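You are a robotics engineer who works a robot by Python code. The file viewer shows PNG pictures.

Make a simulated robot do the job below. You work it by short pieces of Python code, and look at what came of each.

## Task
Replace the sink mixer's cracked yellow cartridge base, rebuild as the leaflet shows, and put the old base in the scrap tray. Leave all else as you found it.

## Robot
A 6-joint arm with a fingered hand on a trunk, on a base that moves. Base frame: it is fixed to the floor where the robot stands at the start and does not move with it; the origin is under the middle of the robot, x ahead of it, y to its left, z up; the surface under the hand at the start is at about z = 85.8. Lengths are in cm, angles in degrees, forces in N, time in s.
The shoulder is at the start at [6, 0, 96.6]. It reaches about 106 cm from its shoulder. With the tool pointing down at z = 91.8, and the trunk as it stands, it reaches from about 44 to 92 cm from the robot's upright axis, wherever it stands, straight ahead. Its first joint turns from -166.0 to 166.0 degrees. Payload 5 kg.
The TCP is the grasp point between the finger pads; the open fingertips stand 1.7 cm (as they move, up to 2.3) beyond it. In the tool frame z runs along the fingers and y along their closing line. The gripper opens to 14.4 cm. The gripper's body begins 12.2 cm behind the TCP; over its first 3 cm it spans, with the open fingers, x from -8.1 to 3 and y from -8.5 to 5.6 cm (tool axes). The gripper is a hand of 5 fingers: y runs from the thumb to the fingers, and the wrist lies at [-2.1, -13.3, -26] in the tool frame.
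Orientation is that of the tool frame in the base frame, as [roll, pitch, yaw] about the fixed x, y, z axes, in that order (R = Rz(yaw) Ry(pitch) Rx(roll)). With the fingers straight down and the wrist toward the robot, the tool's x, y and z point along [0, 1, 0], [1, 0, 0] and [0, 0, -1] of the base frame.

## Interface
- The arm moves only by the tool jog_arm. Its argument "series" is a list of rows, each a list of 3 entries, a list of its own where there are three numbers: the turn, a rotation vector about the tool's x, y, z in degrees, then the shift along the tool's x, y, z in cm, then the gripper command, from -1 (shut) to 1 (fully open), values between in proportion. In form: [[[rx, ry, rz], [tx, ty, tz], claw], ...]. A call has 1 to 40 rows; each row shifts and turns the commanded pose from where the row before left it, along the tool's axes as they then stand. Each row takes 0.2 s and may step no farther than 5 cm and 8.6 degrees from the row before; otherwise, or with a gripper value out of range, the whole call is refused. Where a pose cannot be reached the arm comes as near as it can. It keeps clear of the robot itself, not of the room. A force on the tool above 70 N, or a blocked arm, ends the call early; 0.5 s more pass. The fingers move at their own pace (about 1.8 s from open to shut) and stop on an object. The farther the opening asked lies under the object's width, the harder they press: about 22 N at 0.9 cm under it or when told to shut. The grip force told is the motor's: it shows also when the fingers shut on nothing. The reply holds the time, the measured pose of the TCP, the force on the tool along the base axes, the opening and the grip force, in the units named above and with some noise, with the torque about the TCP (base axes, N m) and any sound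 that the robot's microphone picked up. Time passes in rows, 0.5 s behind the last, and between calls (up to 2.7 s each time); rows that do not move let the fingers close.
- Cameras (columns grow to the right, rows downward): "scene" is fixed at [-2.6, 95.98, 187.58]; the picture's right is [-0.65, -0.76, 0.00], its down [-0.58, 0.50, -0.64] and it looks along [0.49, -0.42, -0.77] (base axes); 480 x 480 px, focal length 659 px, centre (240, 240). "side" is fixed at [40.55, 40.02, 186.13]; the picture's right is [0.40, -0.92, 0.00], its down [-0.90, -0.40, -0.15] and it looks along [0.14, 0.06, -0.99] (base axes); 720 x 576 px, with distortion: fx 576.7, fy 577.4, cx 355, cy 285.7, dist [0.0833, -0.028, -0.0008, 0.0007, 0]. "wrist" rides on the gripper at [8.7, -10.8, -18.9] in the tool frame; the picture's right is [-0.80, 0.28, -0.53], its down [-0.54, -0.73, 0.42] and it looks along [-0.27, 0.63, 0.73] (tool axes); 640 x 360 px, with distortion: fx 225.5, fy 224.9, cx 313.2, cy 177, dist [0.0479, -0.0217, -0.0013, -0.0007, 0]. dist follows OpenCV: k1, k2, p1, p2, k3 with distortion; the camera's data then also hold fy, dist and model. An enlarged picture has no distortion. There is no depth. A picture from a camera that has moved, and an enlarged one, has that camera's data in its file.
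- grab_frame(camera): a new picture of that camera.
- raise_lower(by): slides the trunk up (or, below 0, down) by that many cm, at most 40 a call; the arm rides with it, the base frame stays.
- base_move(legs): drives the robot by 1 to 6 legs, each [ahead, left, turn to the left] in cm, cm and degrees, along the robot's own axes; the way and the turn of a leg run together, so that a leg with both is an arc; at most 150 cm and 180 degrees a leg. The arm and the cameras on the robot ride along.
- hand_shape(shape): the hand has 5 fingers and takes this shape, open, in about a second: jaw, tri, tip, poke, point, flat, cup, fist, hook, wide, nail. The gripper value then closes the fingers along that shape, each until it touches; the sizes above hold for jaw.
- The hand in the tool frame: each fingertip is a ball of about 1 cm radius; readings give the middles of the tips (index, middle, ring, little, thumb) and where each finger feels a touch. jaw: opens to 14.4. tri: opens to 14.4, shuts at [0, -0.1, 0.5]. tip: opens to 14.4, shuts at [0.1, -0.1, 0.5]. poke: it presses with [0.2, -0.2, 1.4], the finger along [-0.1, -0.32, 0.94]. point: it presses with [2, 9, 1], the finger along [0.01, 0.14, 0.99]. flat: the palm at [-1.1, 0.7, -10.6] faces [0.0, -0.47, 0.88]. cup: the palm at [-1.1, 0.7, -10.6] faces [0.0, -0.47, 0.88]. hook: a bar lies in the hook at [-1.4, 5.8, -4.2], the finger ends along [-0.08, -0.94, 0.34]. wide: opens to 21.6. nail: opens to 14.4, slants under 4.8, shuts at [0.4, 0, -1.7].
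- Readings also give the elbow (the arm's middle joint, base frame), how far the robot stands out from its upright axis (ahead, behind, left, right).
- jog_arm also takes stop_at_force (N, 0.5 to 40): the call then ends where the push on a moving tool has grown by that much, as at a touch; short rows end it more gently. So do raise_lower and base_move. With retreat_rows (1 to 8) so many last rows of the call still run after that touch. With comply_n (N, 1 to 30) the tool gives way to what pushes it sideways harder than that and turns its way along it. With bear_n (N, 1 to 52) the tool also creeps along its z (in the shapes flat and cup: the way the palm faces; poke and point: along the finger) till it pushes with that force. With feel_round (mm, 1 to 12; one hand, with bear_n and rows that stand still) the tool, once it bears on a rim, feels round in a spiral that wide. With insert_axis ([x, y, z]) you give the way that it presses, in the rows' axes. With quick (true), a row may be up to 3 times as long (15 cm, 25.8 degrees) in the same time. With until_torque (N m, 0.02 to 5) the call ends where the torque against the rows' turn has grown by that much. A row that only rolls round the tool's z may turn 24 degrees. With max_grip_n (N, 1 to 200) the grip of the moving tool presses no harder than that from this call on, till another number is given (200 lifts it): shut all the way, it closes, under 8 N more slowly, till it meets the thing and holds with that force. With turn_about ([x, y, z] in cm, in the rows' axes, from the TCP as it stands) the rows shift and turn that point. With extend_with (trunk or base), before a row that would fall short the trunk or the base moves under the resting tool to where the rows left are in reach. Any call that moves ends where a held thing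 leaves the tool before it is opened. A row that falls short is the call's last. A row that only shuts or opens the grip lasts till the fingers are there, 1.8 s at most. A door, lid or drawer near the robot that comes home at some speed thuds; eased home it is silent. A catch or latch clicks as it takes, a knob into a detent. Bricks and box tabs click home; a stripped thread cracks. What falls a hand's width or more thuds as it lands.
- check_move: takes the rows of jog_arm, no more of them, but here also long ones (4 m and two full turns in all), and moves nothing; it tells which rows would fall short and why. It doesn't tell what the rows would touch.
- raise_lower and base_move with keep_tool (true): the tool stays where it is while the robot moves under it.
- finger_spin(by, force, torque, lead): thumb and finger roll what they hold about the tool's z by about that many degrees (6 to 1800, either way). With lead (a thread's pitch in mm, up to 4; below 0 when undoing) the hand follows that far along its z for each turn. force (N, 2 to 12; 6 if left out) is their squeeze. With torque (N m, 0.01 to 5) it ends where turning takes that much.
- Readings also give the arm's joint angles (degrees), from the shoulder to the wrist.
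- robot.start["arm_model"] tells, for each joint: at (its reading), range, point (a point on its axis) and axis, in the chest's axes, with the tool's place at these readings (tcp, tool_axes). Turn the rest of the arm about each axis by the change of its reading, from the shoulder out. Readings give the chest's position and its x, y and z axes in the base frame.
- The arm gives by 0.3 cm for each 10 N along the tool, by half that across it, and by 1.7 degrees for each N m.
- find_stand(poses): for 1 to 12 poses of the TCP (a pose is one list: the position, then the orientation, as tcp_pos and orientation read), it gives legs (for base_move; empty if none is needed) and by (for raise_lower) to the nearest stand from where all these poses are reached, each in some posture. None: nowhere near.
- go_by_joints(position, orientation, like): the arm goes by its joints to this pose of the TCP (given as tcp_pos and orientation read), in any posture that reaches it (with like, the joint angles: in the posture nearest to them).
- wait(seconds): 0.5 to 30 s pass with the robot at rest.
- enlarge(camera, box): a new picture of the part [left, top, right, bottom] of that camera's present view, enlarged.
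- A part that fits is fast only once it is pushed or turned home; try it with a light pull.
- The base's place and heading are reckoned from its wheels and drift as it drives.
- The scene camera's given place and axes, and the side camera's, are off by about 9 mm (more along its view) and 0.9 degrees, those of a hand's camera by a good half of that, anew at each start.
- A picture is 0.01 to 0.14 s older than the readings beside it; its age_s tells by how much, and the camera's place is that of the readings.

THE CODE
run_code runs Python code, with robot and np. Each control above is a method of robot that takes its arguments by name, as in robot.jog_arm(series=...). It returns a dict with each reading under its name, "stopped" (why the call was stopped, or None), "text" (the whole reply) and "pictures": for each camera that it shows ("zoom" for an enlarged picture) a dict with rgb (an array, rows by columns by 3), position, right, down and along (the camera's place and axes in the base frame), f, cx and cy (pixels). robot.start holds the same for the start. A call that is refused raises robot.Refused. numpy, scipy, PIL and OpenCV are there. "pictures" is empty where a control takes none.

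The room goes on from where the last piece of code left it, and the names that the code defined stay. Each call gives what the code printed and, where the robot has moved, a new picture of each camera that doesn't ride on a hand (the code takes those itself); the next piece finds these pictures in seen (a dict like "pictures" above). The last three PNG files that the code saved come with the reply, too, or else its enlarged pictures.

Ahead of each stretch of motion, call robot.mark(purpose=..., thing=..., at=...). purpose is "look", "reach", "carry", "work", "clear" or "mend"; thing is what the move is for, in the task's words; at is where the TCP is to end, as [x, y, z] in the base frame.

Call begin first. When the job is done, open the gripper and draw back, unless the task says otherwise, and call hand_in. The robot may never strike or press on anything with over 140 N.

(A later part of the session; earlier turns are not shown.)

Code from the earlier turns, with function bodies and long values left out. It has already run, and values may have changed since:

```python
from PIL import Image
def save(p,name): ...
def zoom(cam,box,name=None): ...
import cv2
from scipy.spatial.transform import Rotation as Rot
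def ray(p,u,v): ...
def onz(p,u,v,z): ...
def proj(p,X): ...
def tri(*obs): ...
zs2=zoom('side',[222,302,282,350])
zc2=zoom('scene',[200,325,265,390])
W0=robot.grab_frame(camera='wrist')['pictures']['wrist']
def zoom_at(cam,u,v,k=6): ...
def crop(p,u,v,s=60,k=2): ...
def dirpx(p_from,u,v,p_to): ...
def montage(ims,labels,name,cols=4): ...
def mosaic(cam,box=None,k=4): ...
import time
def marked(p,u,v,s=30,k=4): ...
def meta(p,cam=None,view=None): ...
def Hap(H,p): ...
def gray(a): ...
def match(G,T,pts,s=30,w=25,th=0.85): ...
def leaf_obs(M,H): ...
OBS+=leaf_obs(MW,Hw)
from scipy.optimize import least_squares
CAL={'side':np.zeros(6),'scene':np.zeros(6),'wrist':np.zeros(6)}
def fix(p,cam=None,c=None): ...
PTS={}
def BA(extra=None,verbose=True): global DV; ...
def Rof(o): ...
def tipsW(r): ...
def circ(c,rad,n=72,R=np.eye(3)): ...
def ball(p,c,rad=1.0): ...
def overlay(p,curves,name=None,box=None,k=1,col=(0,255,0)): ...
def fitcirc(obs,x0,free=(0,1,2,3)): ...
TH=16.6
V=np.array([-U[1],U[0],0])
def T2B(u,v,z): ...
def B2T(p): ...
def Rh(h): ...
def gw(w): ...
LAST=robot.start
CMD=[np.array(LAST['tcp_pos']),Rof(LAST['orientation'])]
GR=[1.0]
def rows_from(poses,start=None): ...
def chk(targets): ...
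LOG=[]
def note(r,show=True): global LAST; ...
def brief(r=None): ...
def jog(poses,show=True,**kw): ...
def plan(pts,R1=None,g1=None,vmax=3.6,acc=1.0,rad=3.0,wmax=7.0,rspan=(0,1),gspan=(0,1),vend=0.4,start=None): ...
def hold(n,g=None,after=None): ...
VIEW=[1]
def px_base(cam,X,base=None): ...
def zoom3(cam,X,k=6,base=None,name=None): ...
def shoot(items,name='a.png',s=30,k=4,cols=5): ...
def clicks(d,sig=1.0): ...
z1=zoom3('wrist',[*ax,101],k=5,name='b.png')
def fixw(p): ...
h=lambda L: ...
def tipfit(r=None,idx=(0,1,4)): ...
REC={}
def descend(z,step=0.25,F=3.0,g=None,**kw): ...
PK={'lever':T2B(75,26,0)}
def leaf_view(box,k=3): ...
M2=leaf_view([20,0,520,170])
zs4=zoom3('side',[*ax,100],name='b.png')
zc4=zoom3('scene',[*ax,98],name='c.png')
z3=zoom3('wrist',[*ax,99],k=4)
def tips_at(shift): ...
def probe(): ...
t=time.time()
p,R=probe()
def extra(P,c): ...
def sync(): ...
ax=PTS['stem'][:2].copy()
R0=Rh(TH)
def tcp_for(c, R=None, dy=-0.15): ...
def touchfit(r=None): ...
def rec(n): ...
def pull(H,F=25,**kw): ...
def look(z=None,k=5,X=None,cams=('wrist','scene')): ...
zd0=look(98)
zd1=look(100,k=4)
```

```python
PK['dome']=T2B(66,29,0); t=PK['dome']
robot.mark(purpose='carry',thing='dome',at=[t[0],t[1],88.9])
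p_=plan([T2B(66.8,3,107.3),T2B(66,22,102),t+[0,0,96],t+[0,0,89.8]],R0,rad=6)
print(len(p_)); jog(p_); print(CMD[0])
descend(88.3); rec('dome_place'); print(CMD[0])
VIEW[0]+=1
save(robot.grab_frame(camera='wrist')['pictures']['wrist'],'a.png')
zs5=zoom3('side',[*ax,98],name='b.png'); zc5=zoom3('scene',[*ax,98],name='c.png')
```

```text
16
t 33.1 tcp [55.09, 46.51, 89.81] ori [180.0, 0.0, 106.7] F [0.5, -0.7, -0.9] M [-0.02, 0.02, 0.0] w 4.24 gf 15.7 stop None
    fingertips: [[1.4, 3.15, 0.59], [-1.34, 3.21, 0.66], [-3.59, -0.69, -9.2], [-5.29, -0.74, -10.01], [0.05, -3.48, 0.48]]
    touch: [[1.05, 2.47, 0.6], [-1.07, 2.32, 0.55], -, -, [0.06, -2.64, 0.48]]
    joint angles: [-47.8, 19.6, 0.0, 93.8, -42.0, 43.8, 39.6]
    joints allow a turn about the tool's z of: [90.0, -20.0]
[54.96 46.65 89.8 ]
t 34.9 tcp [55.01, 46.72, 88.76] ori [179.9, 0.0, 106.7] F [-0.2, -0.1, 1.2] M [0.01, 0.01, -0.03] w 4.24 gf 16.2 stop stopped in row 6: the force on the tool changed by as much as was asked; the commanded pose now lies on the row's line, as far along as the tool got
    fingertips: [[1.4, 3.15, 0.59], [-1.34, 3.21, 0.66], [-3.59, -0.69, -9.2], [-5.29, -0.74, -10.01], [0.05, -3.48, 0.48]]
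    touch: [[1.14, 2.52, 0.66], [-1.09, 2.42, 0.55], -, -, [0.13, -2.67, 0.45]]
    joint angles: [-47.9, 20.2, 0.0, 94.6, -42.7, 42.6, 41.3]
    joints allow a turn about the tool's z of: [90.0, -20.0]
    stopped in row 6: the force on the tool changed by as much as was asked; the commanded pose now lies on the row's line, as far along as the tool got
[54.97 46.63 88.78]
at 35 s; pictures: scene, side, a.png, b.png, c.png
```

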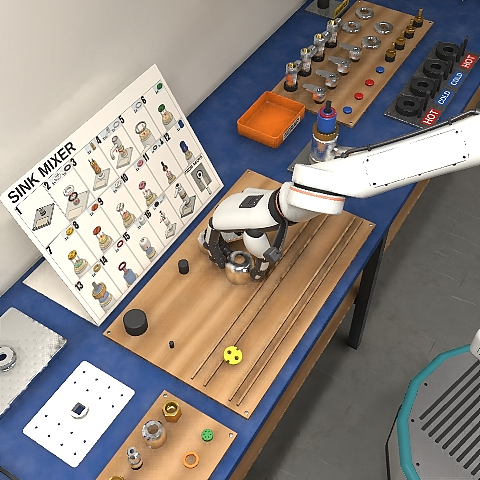

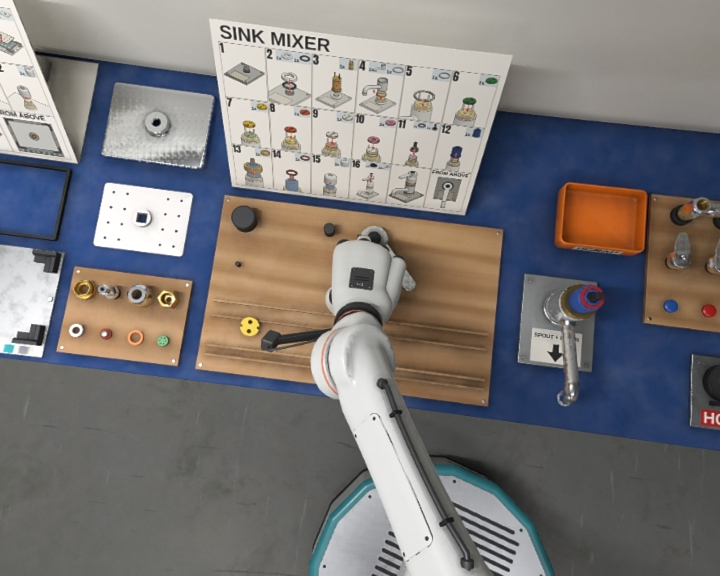

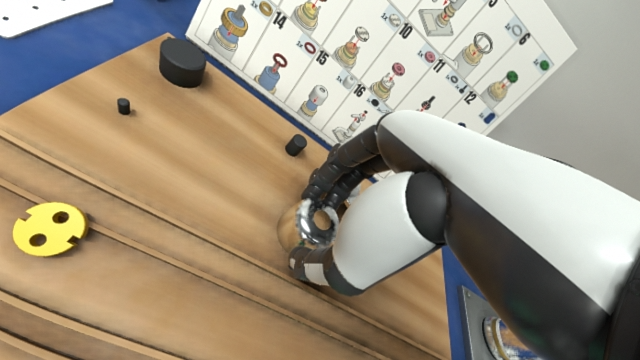

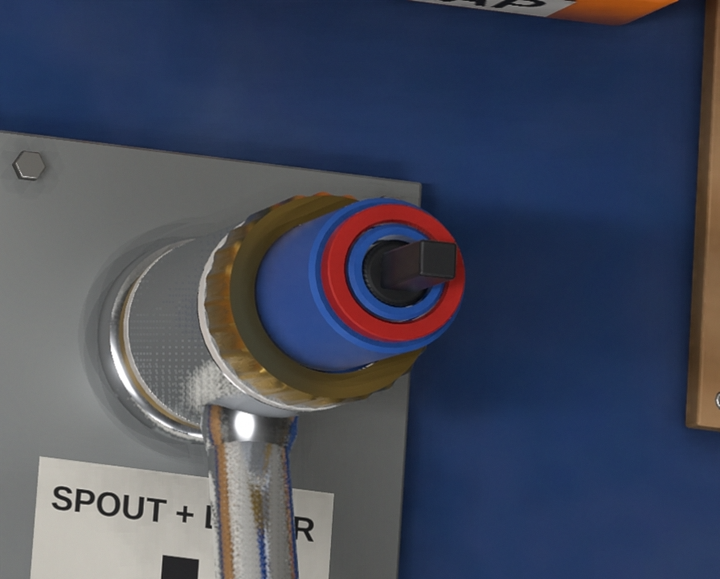

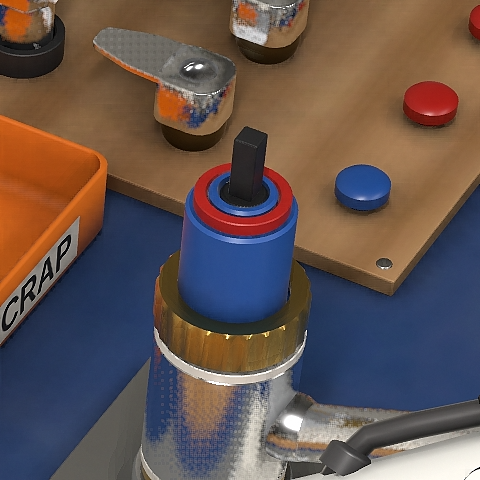

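```python
def edgefit(views,x0,free=(0,1,2,3),w=5,arc=None,score=None,iters=4,n=90,tilt=None,ret=False):
    """fit a circle (x,y,z,r[,rx,ry deg]) to colour edges; views: list of fixed pictures or (picture,(a0,a1))"""
    x=np.r_[np.array(x0,float),np.zeros(6-len(x0))]; free=list(free)
    def pts(x,a): return x[:3]+x[3]*np.stack([np.cos(a),np.sin(a),0*a],1)@Rot.from_rotvec(np.radians([x[4],x[5],0])).as_matrix().T
    for it in range(iters):
        E=[]
        for vw in views:
            p,arcs=vw if isinstance(vw,tuple) else (vw,[(0,360)])
            a=np.radians(np.concatenate([np.arange(a0,a1,360/n) for a0,a1 in arcs]))
            uv=proj(p,pts(x,a)); t=proj(p,pts(x,a+1e-3))-uv; t/=np.linalg.norm(t,axis=1)[:,None]; nn=np.c_[t[:,1],-t[:,0]]
            nn*=np.sign(((uv-proj(p,x[:3]))*nn).sum(1))[:,None]
            s=np.arange(-w,w+.01,.25); g=uv[:,None]+s[None,:,None]*nn[:,None]
            im=cv2.GaussianBlur(p['rgb'].astype(np.float32),(0,0),0.8)
            pr=cv2.remap(im,g[...,0].astype(np.float32),g[...,1].astype(np.float32),cv2.INTER_LINEAR)
            d=np.gradient(pr,axis=1)
            sc=np.linalg.norm(d,axis=2) if score is None else -(d@np.array(score,float))
            k=sc.argmax(1); m=sc.max(1); ok=(k>0)&(k<len(s)-1)&(m>0.25*np.median(m))
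            E.append((p,a[ok],g[np.arange(len(a)),k][ok],nn[ok]))
        def res(y):
            xx=x.copy(); xx[free]=y
            return np.concatenate([((proj(p,pts(xx,a))-e)*nn).sum(1) for p,a,e,nn in E])
        s_=least_squares(res,x[free],loss='cauchy',f_scale=0.6); x[free]=s_.x
        w=max(2.5,w*0.7)
    return x,round(float(np.median(np.abs(s_.fun))),2)
ps5,pc5=fix(zs5),fix(zc5)
x,e=fitcirc([(ps5,[(327,272),(463,274),(394,204),(394,341)]),(pc5,[(194,193),(292,195),(243,163),(243,224)])],[*ax,100.3,1.7]); print('red top',x,e)
xr=x.copy()
print('red inner',fitcirc([(ps5,[(345,272),(394,222),(394,323)])],x,(3,)))
print('red bottom',fitcirc([(pc5,[(243,236)])],x,(2,)))
print('housing top',fitcirc([(ps5,[(309,280),(384,197),(380,355)]),(pc5,[(185,210),(297,213),(241,245)])],[*ax,99.7,2],(2,3)))
print('nut top',fitcirc([(ps5,[(230,300),(330,398)]),(pc5,[(158,290),(311,292),(234,336)])],[*ax,96,2.7],(2,3)))
print('nut inner',fitcirc([(ps5,[(254,298),(330,375)]),(pc5,[(176,292),(292,292),(234,324)])],[*ax,96,2.7],(2,3)))
print('nut bottom',fitcirc([(pc5,[(230,374)])],[*ax,94.3,2.7],(2,)))
zy=zoom3('wrist',(PTS['h1']+PTS['h2'])/2,k=4,name='a.png')
zr=zoom3('scene',T2B(59.8,51,86),k=6,name='b.png')
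overlay(pc5,[circ(xr[:3],xr[3])],'c.png',k=2);
```

```text
red top [ 66.29  12.48 100.15   1.67] 0.029
red inner (array([ 66.29,  12.48, 100.15,   1.25]), 0.014)
red bottom (array([66.29, 12.48, 99.66,  1.67]), 0.0)
housing top (array([66.23, 12.39, 99.49,  1.96]), 0.089)
nut top (array([66.23, 12.39, 95.99,  2.66]), 0.047)
nut inner (array([66.23, 12.39, 95.98,  2.03]), 0.049)
nut bottom (array([66.23, 12.39, 94.28,  2.7 ]), 0.0)
at 35 s; pictures: a.png, b.png, c.png
```

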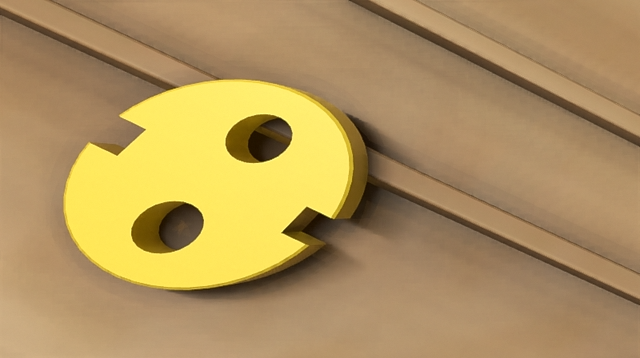

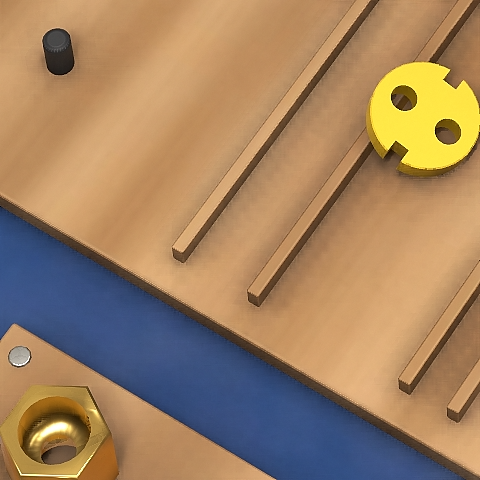

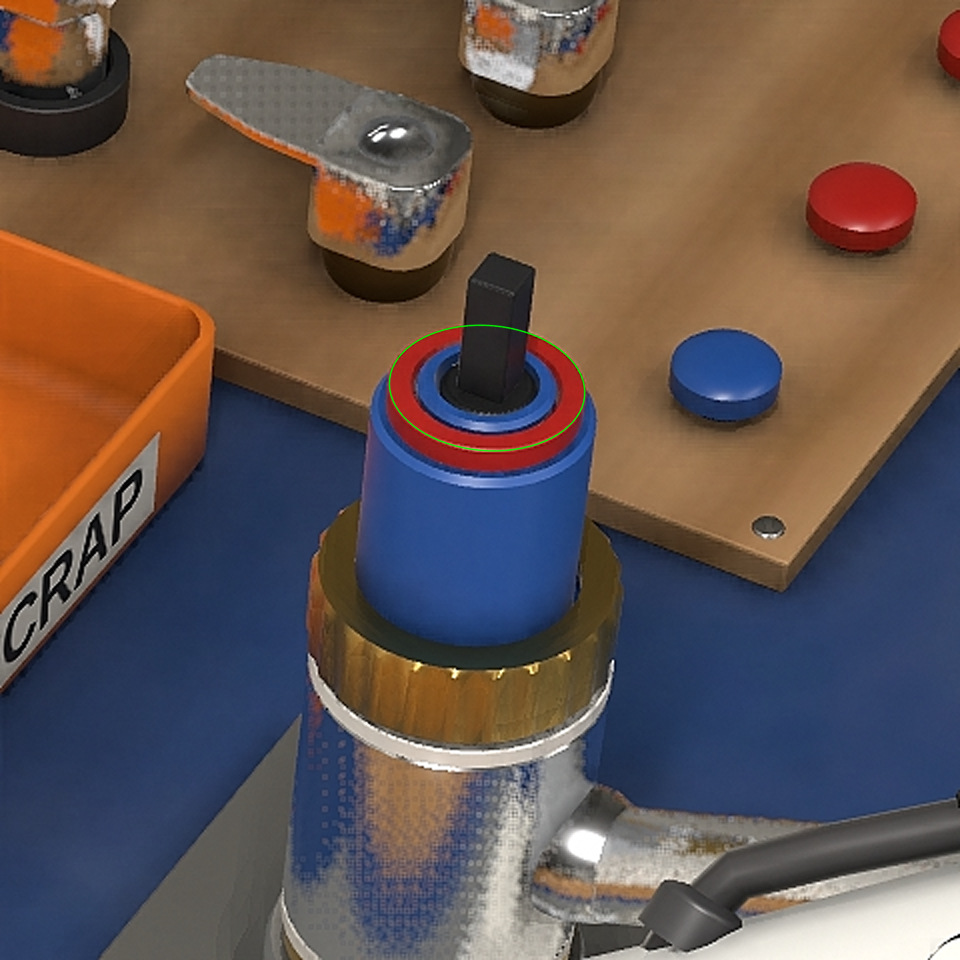

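```python
OBS.append((meta(zy),'h1',259,138,2.0)); OBS.append((meta(zy),'h2',167,227,2.0))
shoot([('wrist','small',None),('wrist','sTL',None),('wrist','w3',None)],name='c.png')
p=fix(zr)
for n,(t,b) in enumerate([((181,255),(182,263)),((256,298),(257,307)),((408,386),(408,394))]):
    B=onz(p,*b,85.8); o,d=ray(p,*t); s=np.linalg.lstsq(d[:2,None],B[:2]-o[:2],rcond=None)[0][0]; print(B2T(B),(o+s*d)[2])
im=Image.fromarray(zr['rgb']).crop((160,220,280,320)).resize((960,800),Image.BICUBIC); im.save('b.png')
zs2['cam']='side'; zc2['cam']='scene'
c0=(PTS['h1']+PTS['h2'])/2
tv=-15*V
xy,e=edgefit([fix(zy),fix(zs2),fix(zc2)],[*c0,1.7,tv[0],tv[1]],free=range(6),w=8,score=[1,1,0]); print(xy,e,B2T(xy[:3]))
Ry=Rot.from_rotvec(np.radians([xy[4],xy[5],0])).as_matrix()
overlay(fix(zy),[circ(xy[:3],xy[3],R=Ry),(circ(xy[:3]-0.6*Ry[:,2],xy[3],R=Ry),(255,0,0))],'a.png',k=2);
```

```text
[60.82 52.45 85.8 ] 86.28073974241748
[58.21 52.46 85.8 ] 86.34742502754091
[53.13 52.43 85.8 ] 86.29589203678918
[ 41.84  59.67  86.87   1.65   5.12 -15.65] 0.28 [57.14 45.23 86.87]
at 35 s; pictures: c.png, b.png, a.png
```

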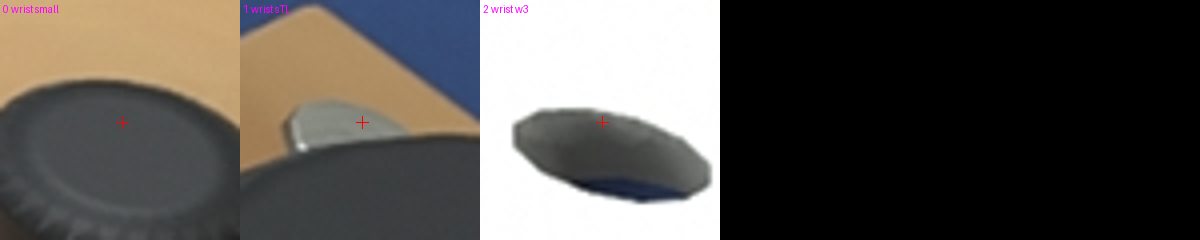

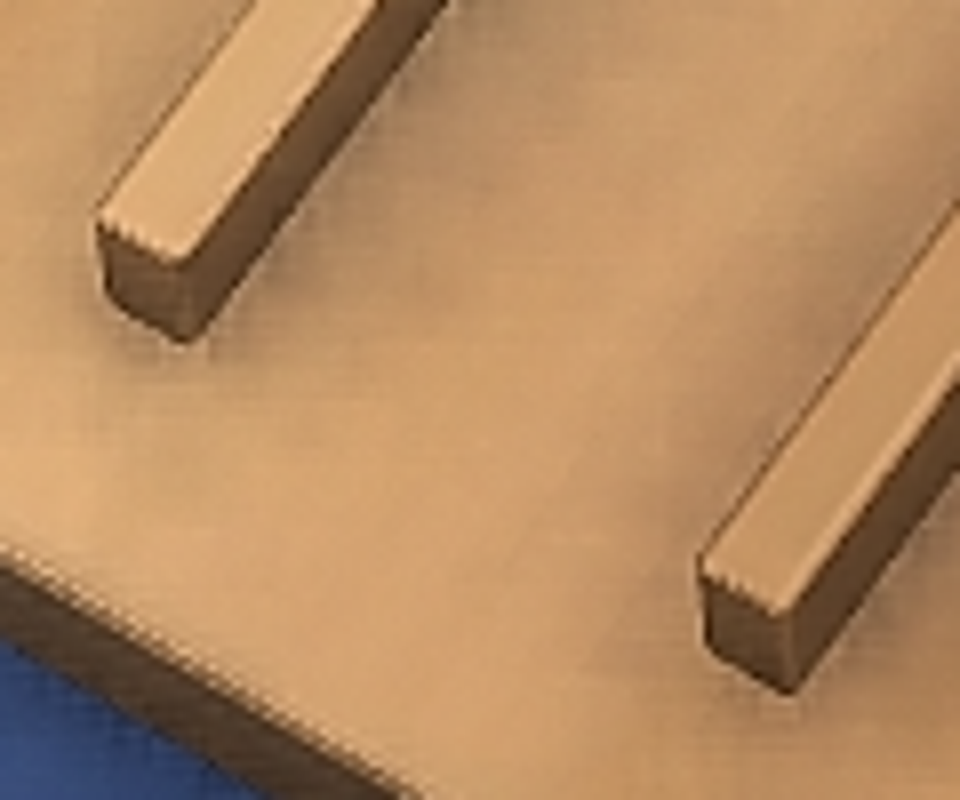

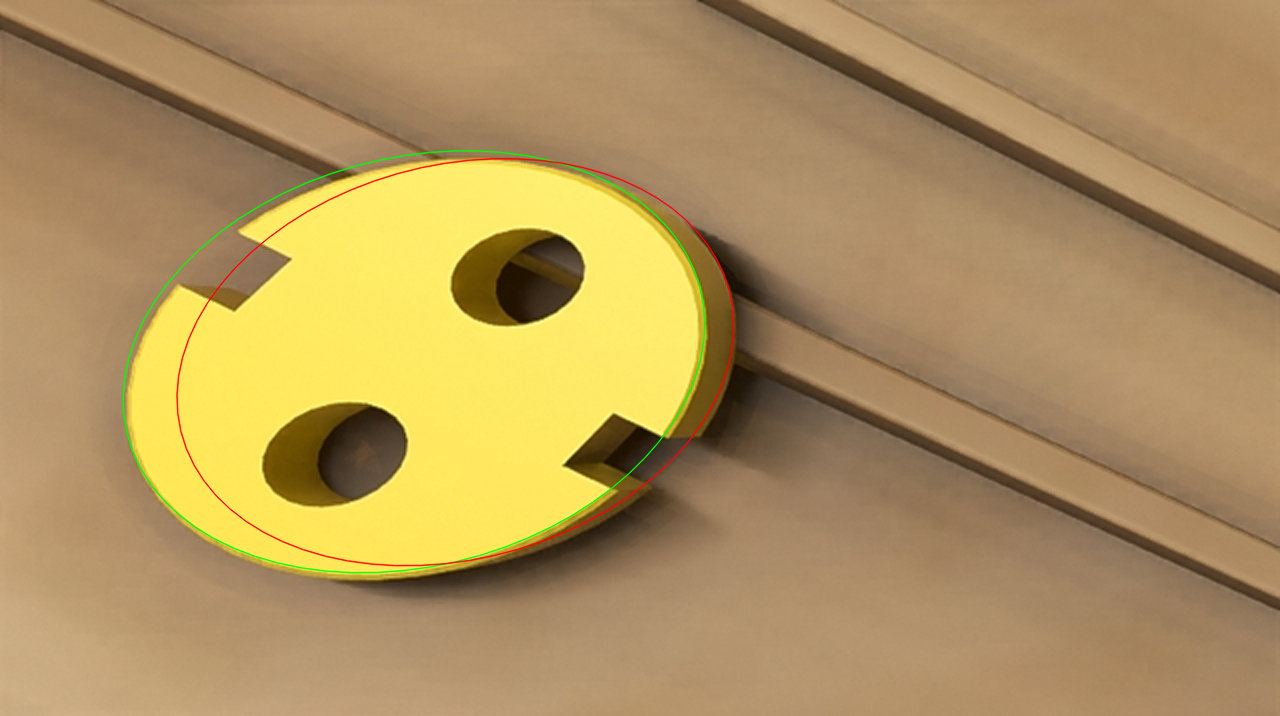

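```python
clicks({0:(108,146),2:(612,155)},2.0)
BA(extra,False); print(CAL,PTS['stem'])
ax=np.array([66.25,12.43])
def tcp_for(c,R=None,dy=0.2):
    R=R0 if R is None else R; return np.array(c,float)-R@np.array([0,dy,0])
robot.mark(purpose='clear',thing='dome',at=[CMD[0][0],CMD[0][1],95])
jog(hold(1,gw(6.8)))
t=tcp_for([*ax,100.88])
robot.mark(purpose='reach',thing='red ring',at=t.tolist())
p_=plan([CMD[0]+[0,0,10],T2B(66.8,8,106.5),[t[0],t[1],106.5],t],R0,gw(4.8),rad=[5,5,2.5],gspan=(0.2,0.7),acc=0.8,vend=0.3)
print(len(p_)); jog(p_); print(CMD[0])
z_=look(100.2,k=6)
```

```text
{'side': array([ 0.15, -0.19,  0.61,  0.33,  0.24, -0.19]), 'scene': array([ 0.49, -0.1 , -0.84, -0.43, -0.32,  0.59]), 'wrist': array([-0.05,  0.27, -0.11,  0.35,  0.16,  0.13])} [ 66.25  12.37 102.56]
t 36.6 tcp [54.97, 46.79, 88.7] ori [179.9, 0.0, 106.7] F [0.2, -0.9, 0.3] M [-0.01, 0.01, 0.0] w 6.8 gf 0.0 stop None
    mean force: [-0.09, 0.12, 0.11]
    fingertips: [[1.31, 4.39, 0.58], [-1.32, 4.38, 0.57], [-3.53, -0.89, -8.09], [-5.09, -1.11, -8.79], [0.04, -4.62, 0.35]]
    joint angles: [-48.0, 20.3, 0.0, 94.4, -42.7, 42.6, 41.2]
    joints allow a turn about the tool's z of: [90.0, -20.0]
18
t 40.7 tcp [65.86, 12.45, 100.8] ori [180.0, 0.0, 106.7] F [-0.7, -0.3, -0.5] M [-0.03, -0.03, -0.01] w 4.87 gf 0.0 stop None
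    fingertips: [[1.18, 3.42, 0.57], [-1.19, 3.38, 0.47], [-3.52, -0.97, -7.86], [-5.16, -1.22, -8.72], [0.04, -3.48, 0.44]]
    joint angles: [-7.6, 5.2, 0.0, 96.6, -4.5, 48.6, -26.0]
    joints allow a turn about the tool's z of: [120.0, -100.0]
[ 66.06  12.37 100.88]
at 41 s; pictures: scene, side, a.png, b.png
```

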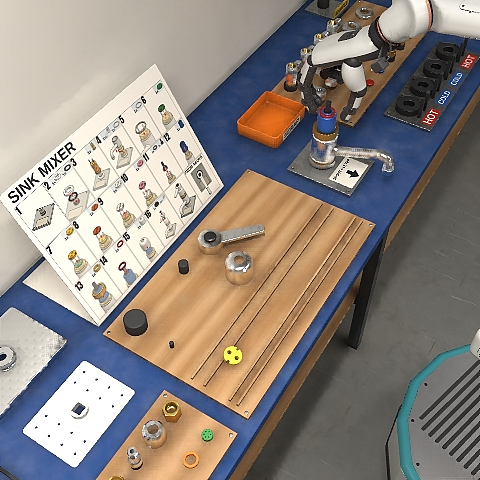

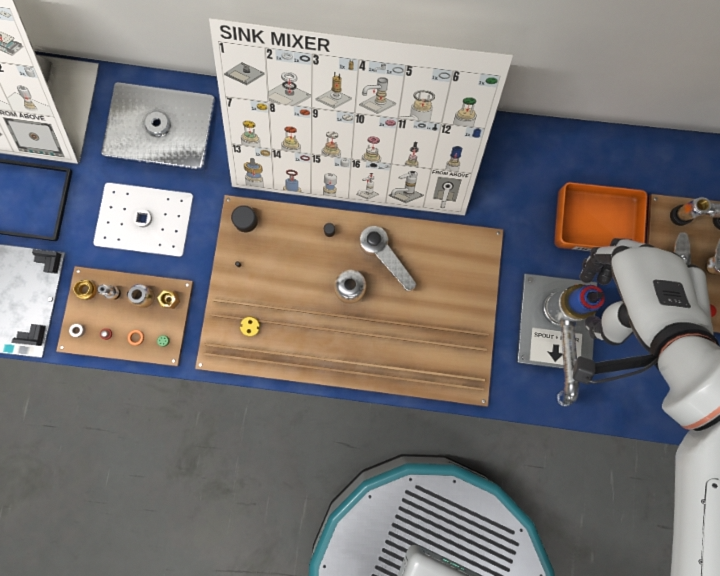

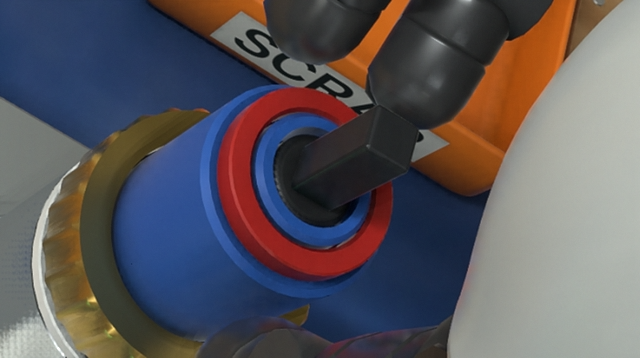

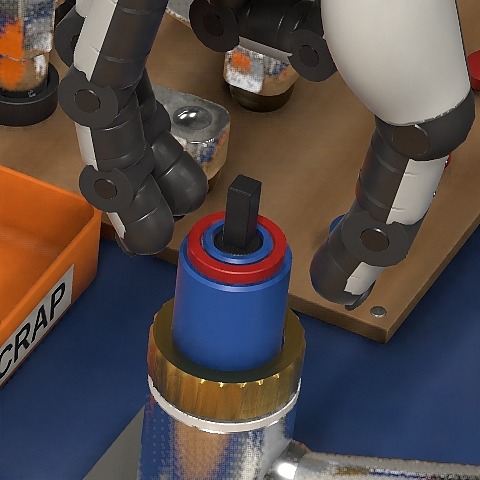

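```python
def intool(X,r=None):
    r=r or LAST; return (np.array(X)-np.array(r['tcp_pos']))@Rof(r['orientation'])
pw=fix(z_[0]); pc=fix(z_[1])
x,e=fitcirc([(pw,[(231,160),(300,88),(393,205),(325,260),(262,104),(262,228)]),(pc,[(188,242),(286,244),(237,272)]),(fix(zs5),[(327,272),(463,274),(394,204),(394,341)])],[*ax,100.15,1.67]); print(x,e,intool(x[:3]))
print('bottom',fitcirc([(pw,[(218,160),(320,278),(250,240)])],x,(2,)))
overlay(pw,[circ(x[:3],x[3])]+[ball(pw,t,.8) for t in tipsW(LAST)[:2]],'a.png',k=2)
jog(hold(3,-1),max_grip_n=9); touchfit(); rec('red_pick')
VIEW[0]+=1
zoom3('wrist',[*ax,100],name='b.png'); zoom3('scene',[*ax,100],name='c.png');
```

```text
[ 66.28  12.56 100.27   1.64] 0.077 [-0.02  0.43  0.53]
bottom (array([66.28, 12.56, 99.75,  1.64]), 0.061)
t 42.8 tcp [65.94, 12.28, 101.01] ori [179.9, 0.0, 106.7] F [1.1, 0.1, 1.3] M [0.0, -0.01, -0.05] w 2.71 gf 9.0 stop None
    mean force: [0.49, 0.05, 0.62]
    fingertips: [[1.18, 2.33, 0.6], [-1.18, 2.46, 0.4], [-3.53, -0.99, -8.53], [-5.03, -1.05, -9.4], [0.01, -2.19, 0.4]]
    touch: [[1.05, 1.7, 0.78], [-0.59, 1.94, 1.22], -, -, [-0.01, -1.36, 0.82]]
    joint angles: [-7.6, 5.1, 0.0, 96.5, -4.6, 48.6, -26.0]
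    joints allow a turn about the tool's z of: [120.0, -100.0]
touch [[1.05, 1.7, 0.78], [-0.59, 1.94, 1.22], None, None, [-0.01, -1.36, 0.82]]
centre tool [0.01 0.35] base [ 66.27  12.39 100.07] r 1.705
at 43 s; pictures: scene, side, a.png, b.png, c.png
```

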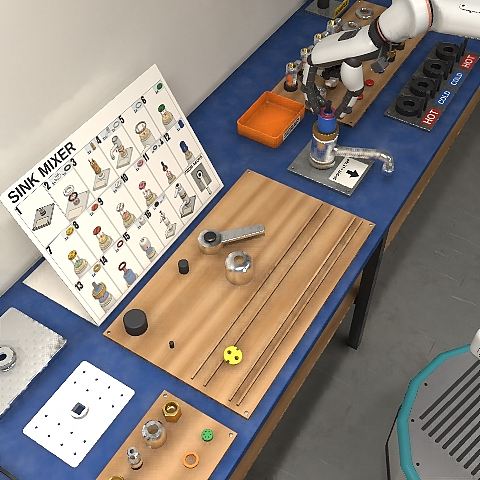

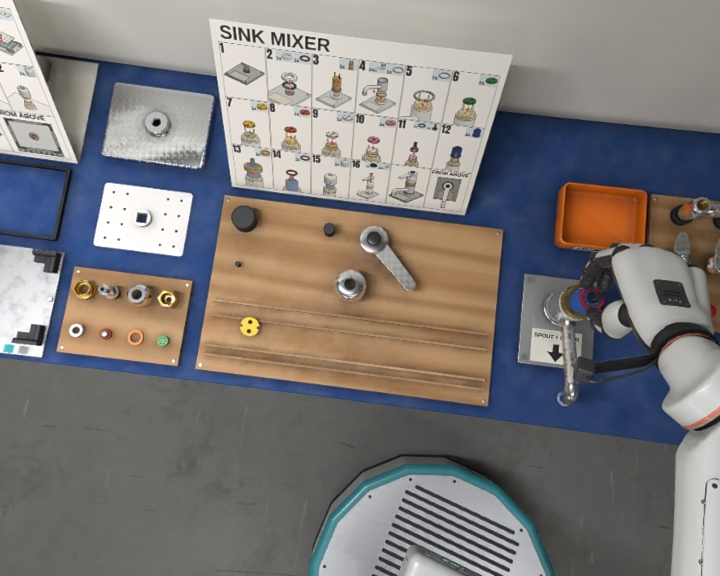

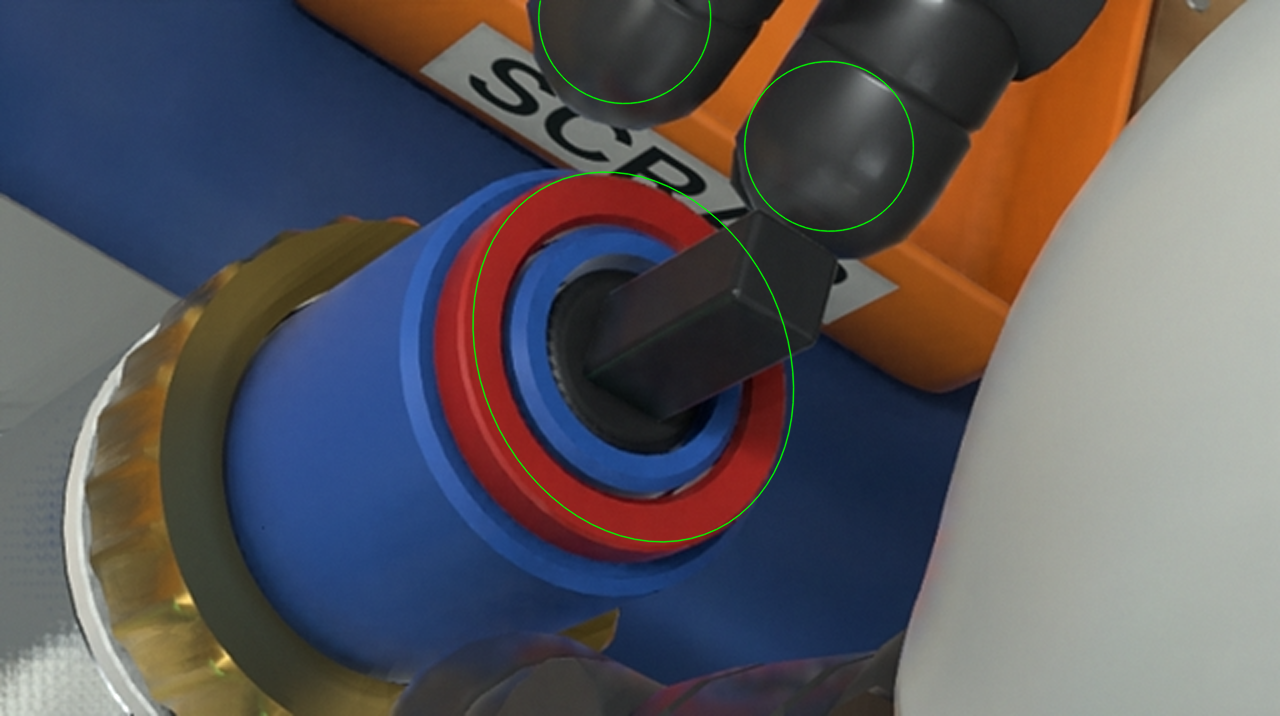

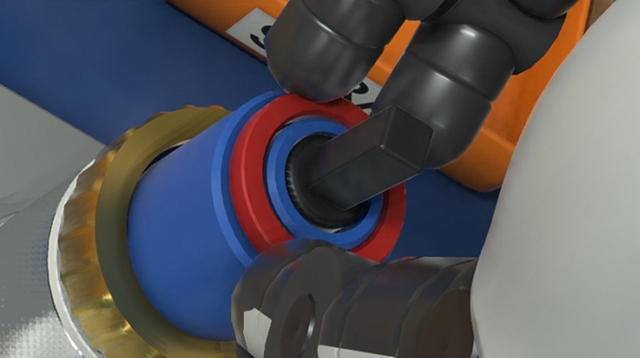

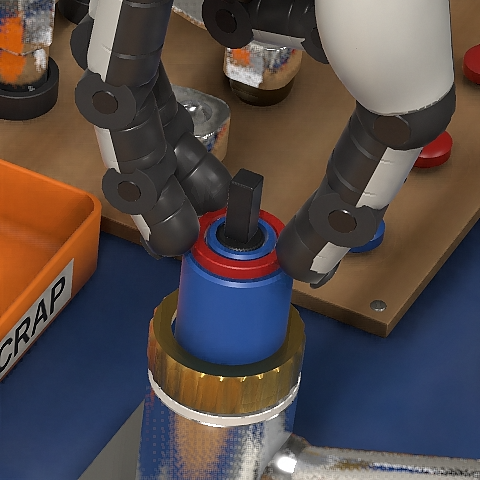

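```python
robot.mark(purpose='work',thing='red ring',at=(CMD[0]+[0,0,4]).tolist())
pull(1.3,F=15); touchfit()
z_=look(100.8,k=6)
```

```text
t 44.4 tcp [66.07, 12.44, 101.94] ori [179.9, 0.0, 106.7] F [-0.5, 0.6, 1.0] M [0.05, -0.03, -0.01] w 1.91 gf 5.6 stop stopped in row 5: the held thing left the tool; the commanded pose is now the measured one
    fingertips: [[1.21, 1.56, 0.39], [-1.17, 1.64, 0.39], [-3.57, -0.56, -9.15], [-5.22, -0.83, -9.9], [0.08, -1.28, 0.22]]
    touch: [[0.77, 1.06, 1.01], [-0.55, 1.18, 1.39], -, -, [0.35, -0.68, 0.67]]
    joint angles: [-7.6, 5.0, 0.0, 95.3, -5.3, 50.2, -26.1]
    joints allow a turn about the tool's z of: [120.0, -100.0]
    stopped in row 5: the held thing left the tool; the commanded pose is now the measured one
touch [[0.77, 1.06, 1.01], [-0.55, 1.18, 1.39], None, None, [0.35, -0.68, 0.67]]
centre tool [0.04 0.32] base [ 66.36  12.57 100.92] r 1.044
at 44 s; pictures: scene, side, a.png, b.png
```

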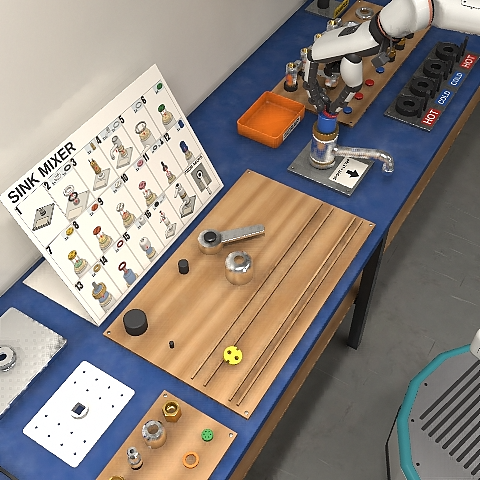

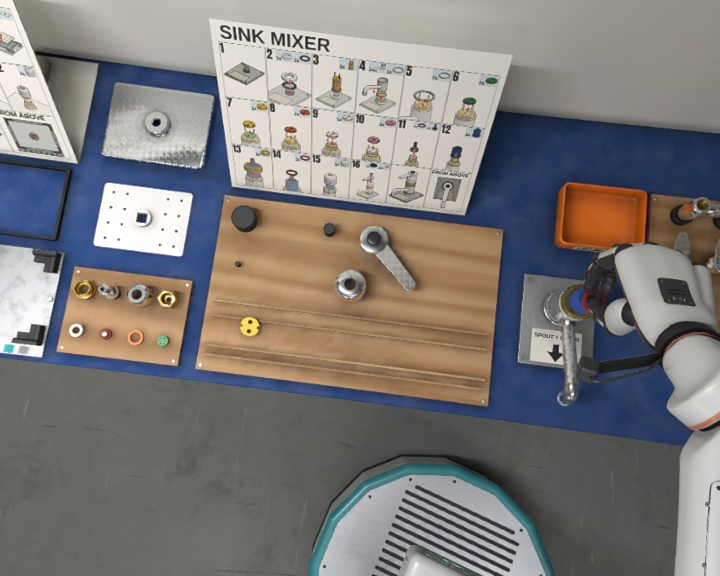

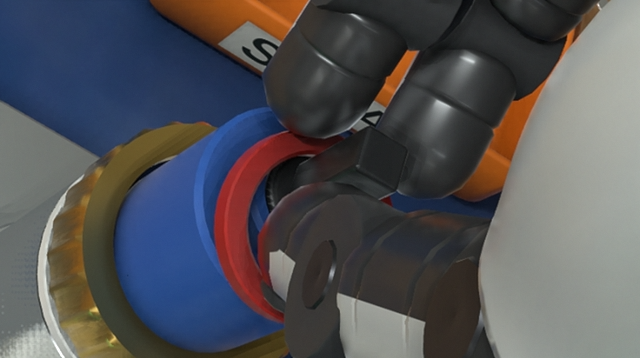

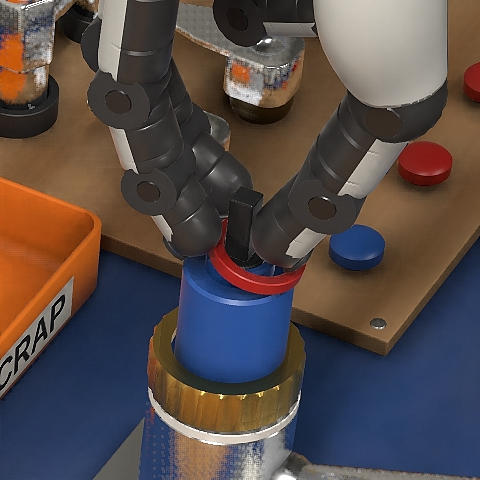

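```python
robot.mark(purpose='mend',thing='red ring',at=CMD[0].tolist())
jog([(CMD[0],CMD[1],gw(w)) for w in (2.2,2.6,3.0,3.4,3.9,4.4,5.0,5.4)])
z_=look(100.3,k=6,cams=('wrist','scene','side'))
```

```text
t 47.8 tcp [65.91, 12.41, 101.79] ori [179.9, 0.0, 106.7] F [0.2, -0.2, 0.9] M [0.01, 0.02, -0.01] w 5.37 gf 0.2 stop None
    mean force: [0.09, 0.08, 0.18]
    fingertips: [[1.35, 3.63, 0.46], [-1.25, 3.73, 0.55], [-3.59, -0.94, -7.97], [-5.14, -1.21, -8.7], [-0.02, -3.79, 0.44]]
    joint angles: [-7.6, 5.1, 0.0, 95.4, -5.2, 50.1, -26.1]
    joints allow a turn about the tool's z of: [120.0, -100.0]
at 48 s; pictures: scene, side, a.png, b.png, c.png
```

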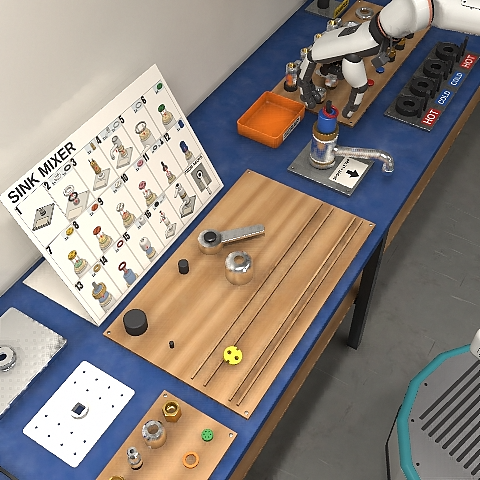

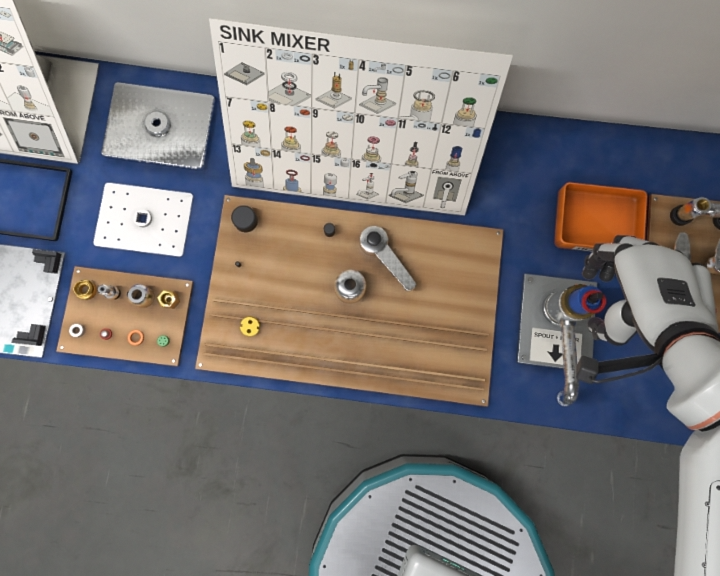

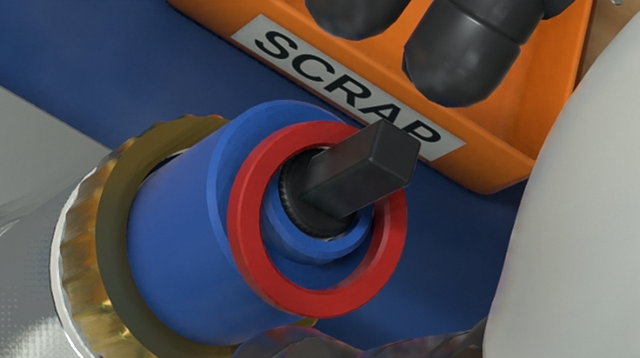

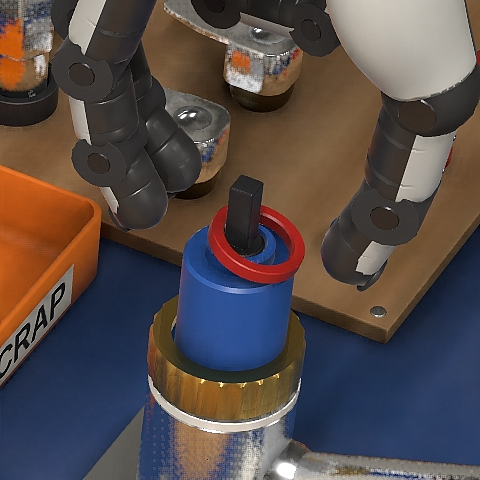

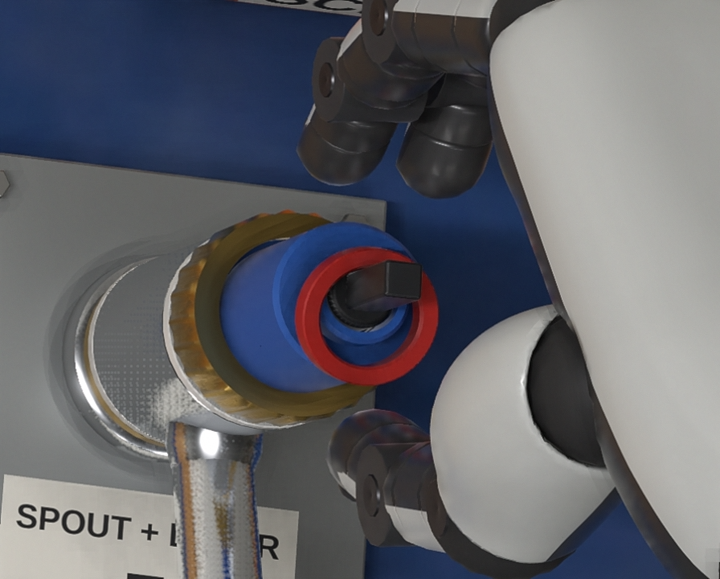

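```python
pw,pc,psd=[fix(z) for z in z_]
def fit3(obs,x0,free):
    x=np.r_[np.array(x0,float),np.zeros(6-len(x0))]; free=list(free)
    def res(y):
        xx=x.copy(); xx[free]=y; n=Rot.from_rotvec(np.radians([xx[4],xx[5],0])).apply([0,0,1]); r=[]
        for p,pts in obs:
            for u,v in pts:
                o,d=ray(p,u,v); X=o+d*((xx[:3]-o)@n)/(d@n); r.append(np.linalg.norm(X-xx[:3])-xx[3])
        return r
    s=least_squares(res,x[free]); x[free]=s.x; return x,round(float(np.sqrt(np.mean(s.fun**2))),3)
def Rt(x): return Rot.from_rotvec(np.radians([x[4],x[5],0])).as_matrix()
def tiltT(x): n=B2T(Rt(x)[:,2]); return np.degrees(np.arcsin(n[:2]))
x,e=fit3([(pw,[(242,210),(320,122),(406,215),(325,311),(268,145),(265,280),(385,280)]),(pc,[(211,232),(304,245),(262,275),(255,204)]),(psd,[(302,318),(438,314),(370,383),(370,247)])],[*ax,100.5,1.65],range(6))
print(x,e,B2T(x[:3]),B2T([*ax,0]),tiltT(x))
im=overlay(pw,[circ(x[:3],x[3],R=Rt(x))],'a.png',k=2)
zf=zoom3('scene',tipsW(LAST)[:2].mean(0)); pf=fix(zf)
u,v=proj(pf,tipsW(LAST)[:2].mean(0)).astype(int)
overlay(pf,[ball(pf,t,.87) for t in tipsW(LAST)[:2]],'b.png',box=[u-110,v-150,u+110,v+70],k=4)
zf=zoom3('wrist',tipsW(LAST)[:2].mean(0)); pf=fix(zf)
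overlay(pf,[ball(pf,t,.87) for t in tipsW(LAST)[:2]],'c.png',k=2);
```

```text
[ 65.77  12.07 100.37   1.64   1.89 -11.08] 0.025 [ 66.48  -7.22 100.37] [67.04 -7.01  0.  ] [-11.15   1.34]
at 48 s; pictures: a.png, b.png, c.png
```

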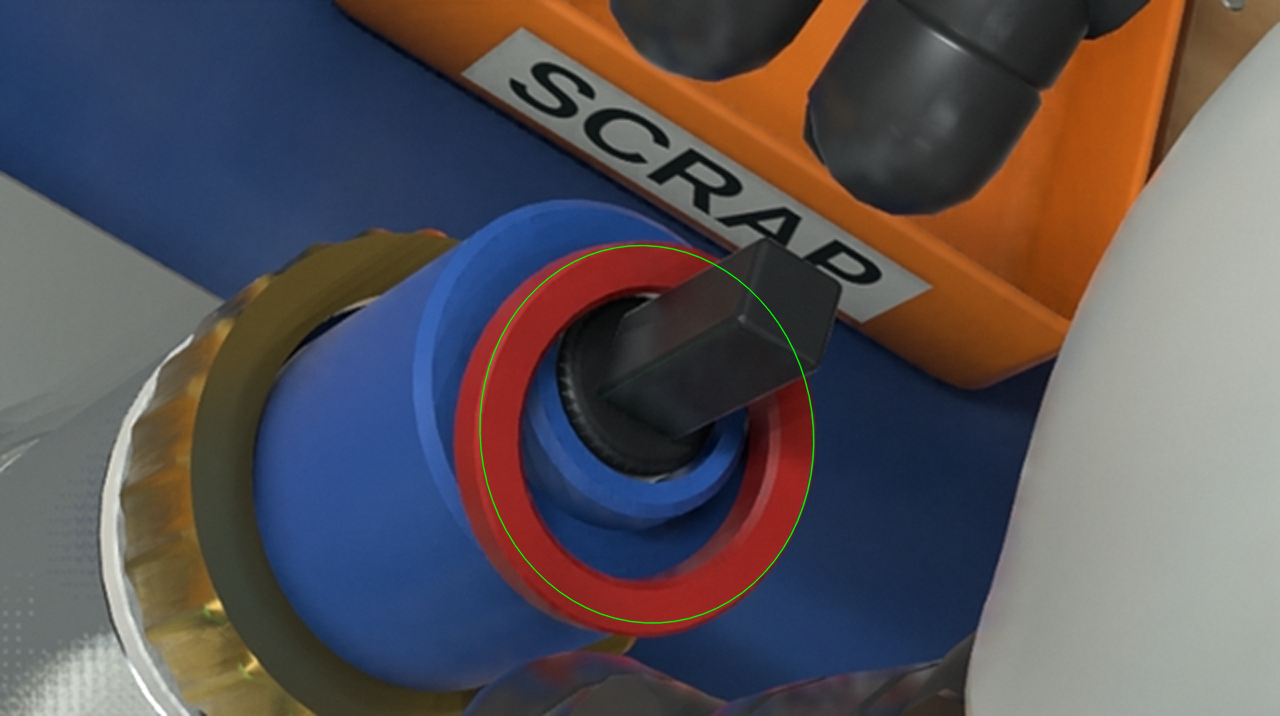

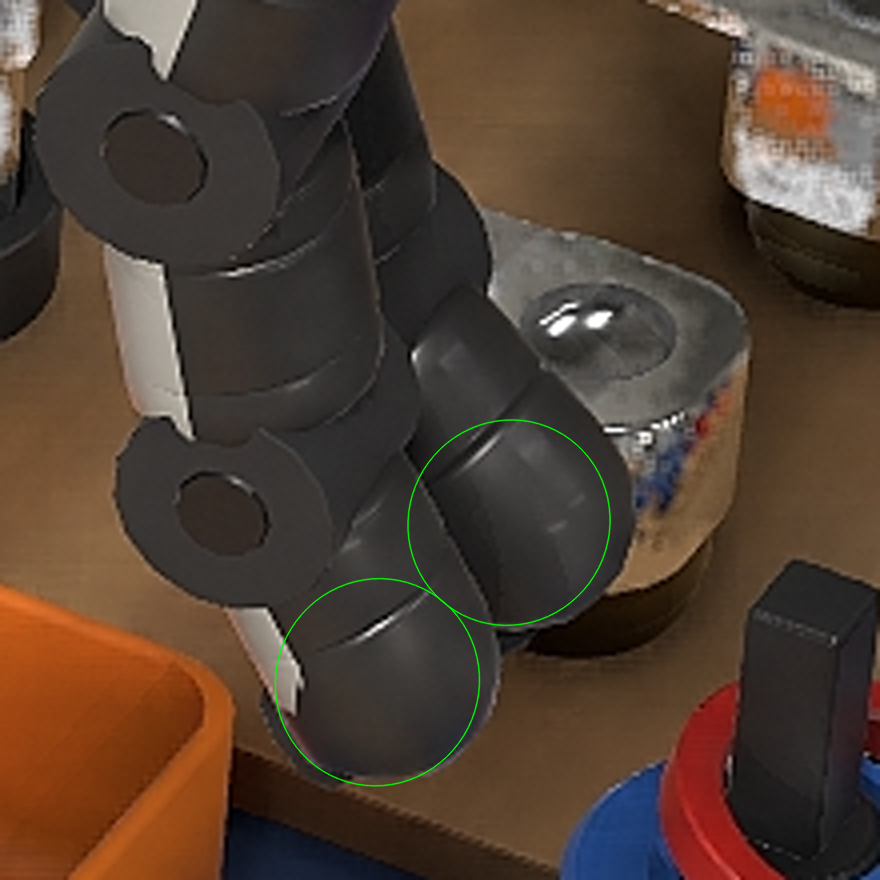

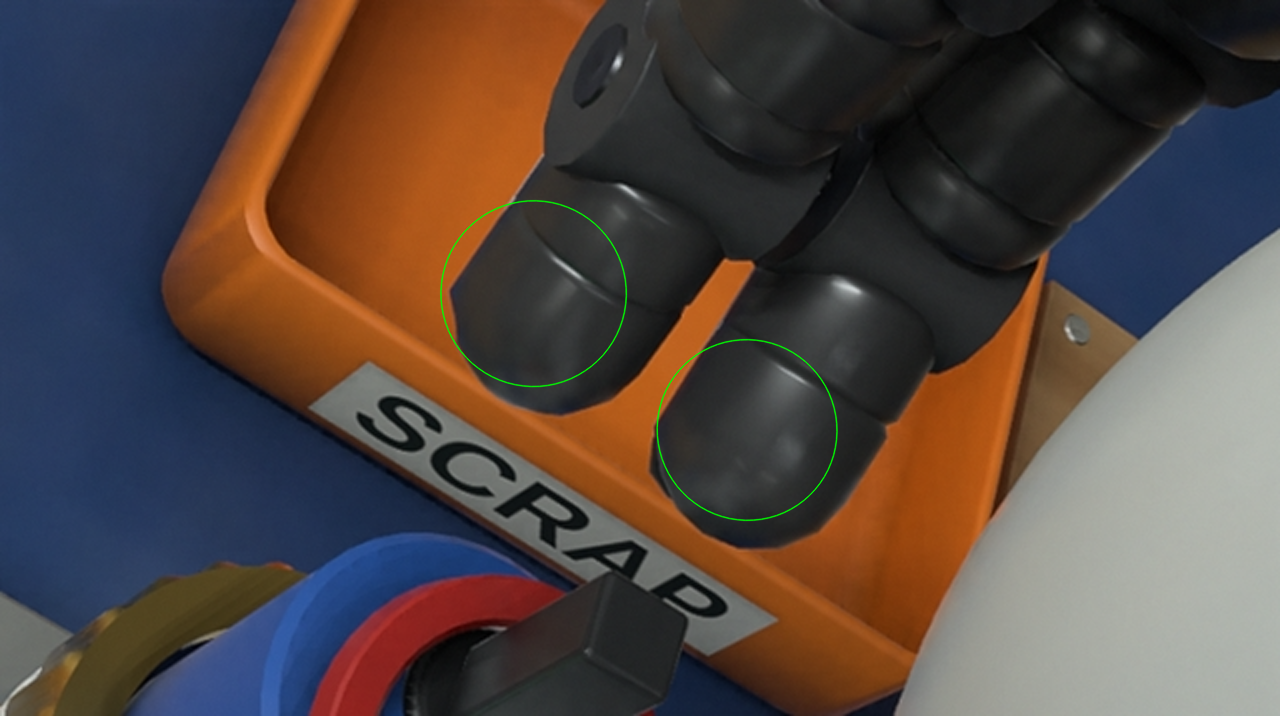

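```python
def camtool(p,r):
    R=Rof(r['orientation']); Rc=np.stack([p['right'],p['down'],p['along']],1)
    return (np.array(p['position'])-r['tcp_pos'])@R, R.T@Rc
L={r['clock']:r for r in LOG}; print(list(L))
prs=[(W0,robot.start),(z1,LOG[1]),(M2,REC['lever_place'][2]),(z3,[r for r in LOG if abs(r['clock']-21.8)<.1][0]),(zd0[0],REC['dome_pick'][2]),(zd1[0],[r for r in LOG if abs(r['clock']-29.5)<.1][0]),(zy,REC['dome_place'][2]),(z_[0],LAST)]
Rs=[]
for p,r in prs:
    a,b=camtool(p,r); Rs.append(Rot.from_matrix(b)); print(a,np.degrees((Rs[0].inv()*Rs[-1]).as_rotvec()))
g=robot.grab_frame(camera='wrist'); print({k:v for k,v in g.items() if k!='pictures'})
```

```text
[0.9, 4.6, 6.2, 8.1, 10.6, 14.2, 16.4, 18.1, 21.8, 23.2, 25.5, 29.5, 33.1, 34.9, 36.6, 40.7, 42.8, 44.4, 47.8]
[  8.68 -10.55 -18.93] [0. 0. 0.]
[  8.67 -10.69 -18.94] [ 0.15  0.17 -0.12]
[  8.68 -10.79 -18.98] [ 0.03  0.15 -0.26]
[  8.84 -10.68 -18.82] [0.02 0.17 0.01]
[  8.76 -10.66 -18.92] [ 0.01  0.16 -0.01]
[  8.89 -10.63 -18.89] [-0.11  0.18 -0.17]
[  8.73 -10.76 -18.78] [-0.05  0.12 -0.01]
[  8.71 -10.7  -18.94] [-0.1   0.2  -0.06]
{'stopped': None, 'text': 'taken', 'taken': ''}
at 48 s; pictures: none, as the robot has not moved
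```

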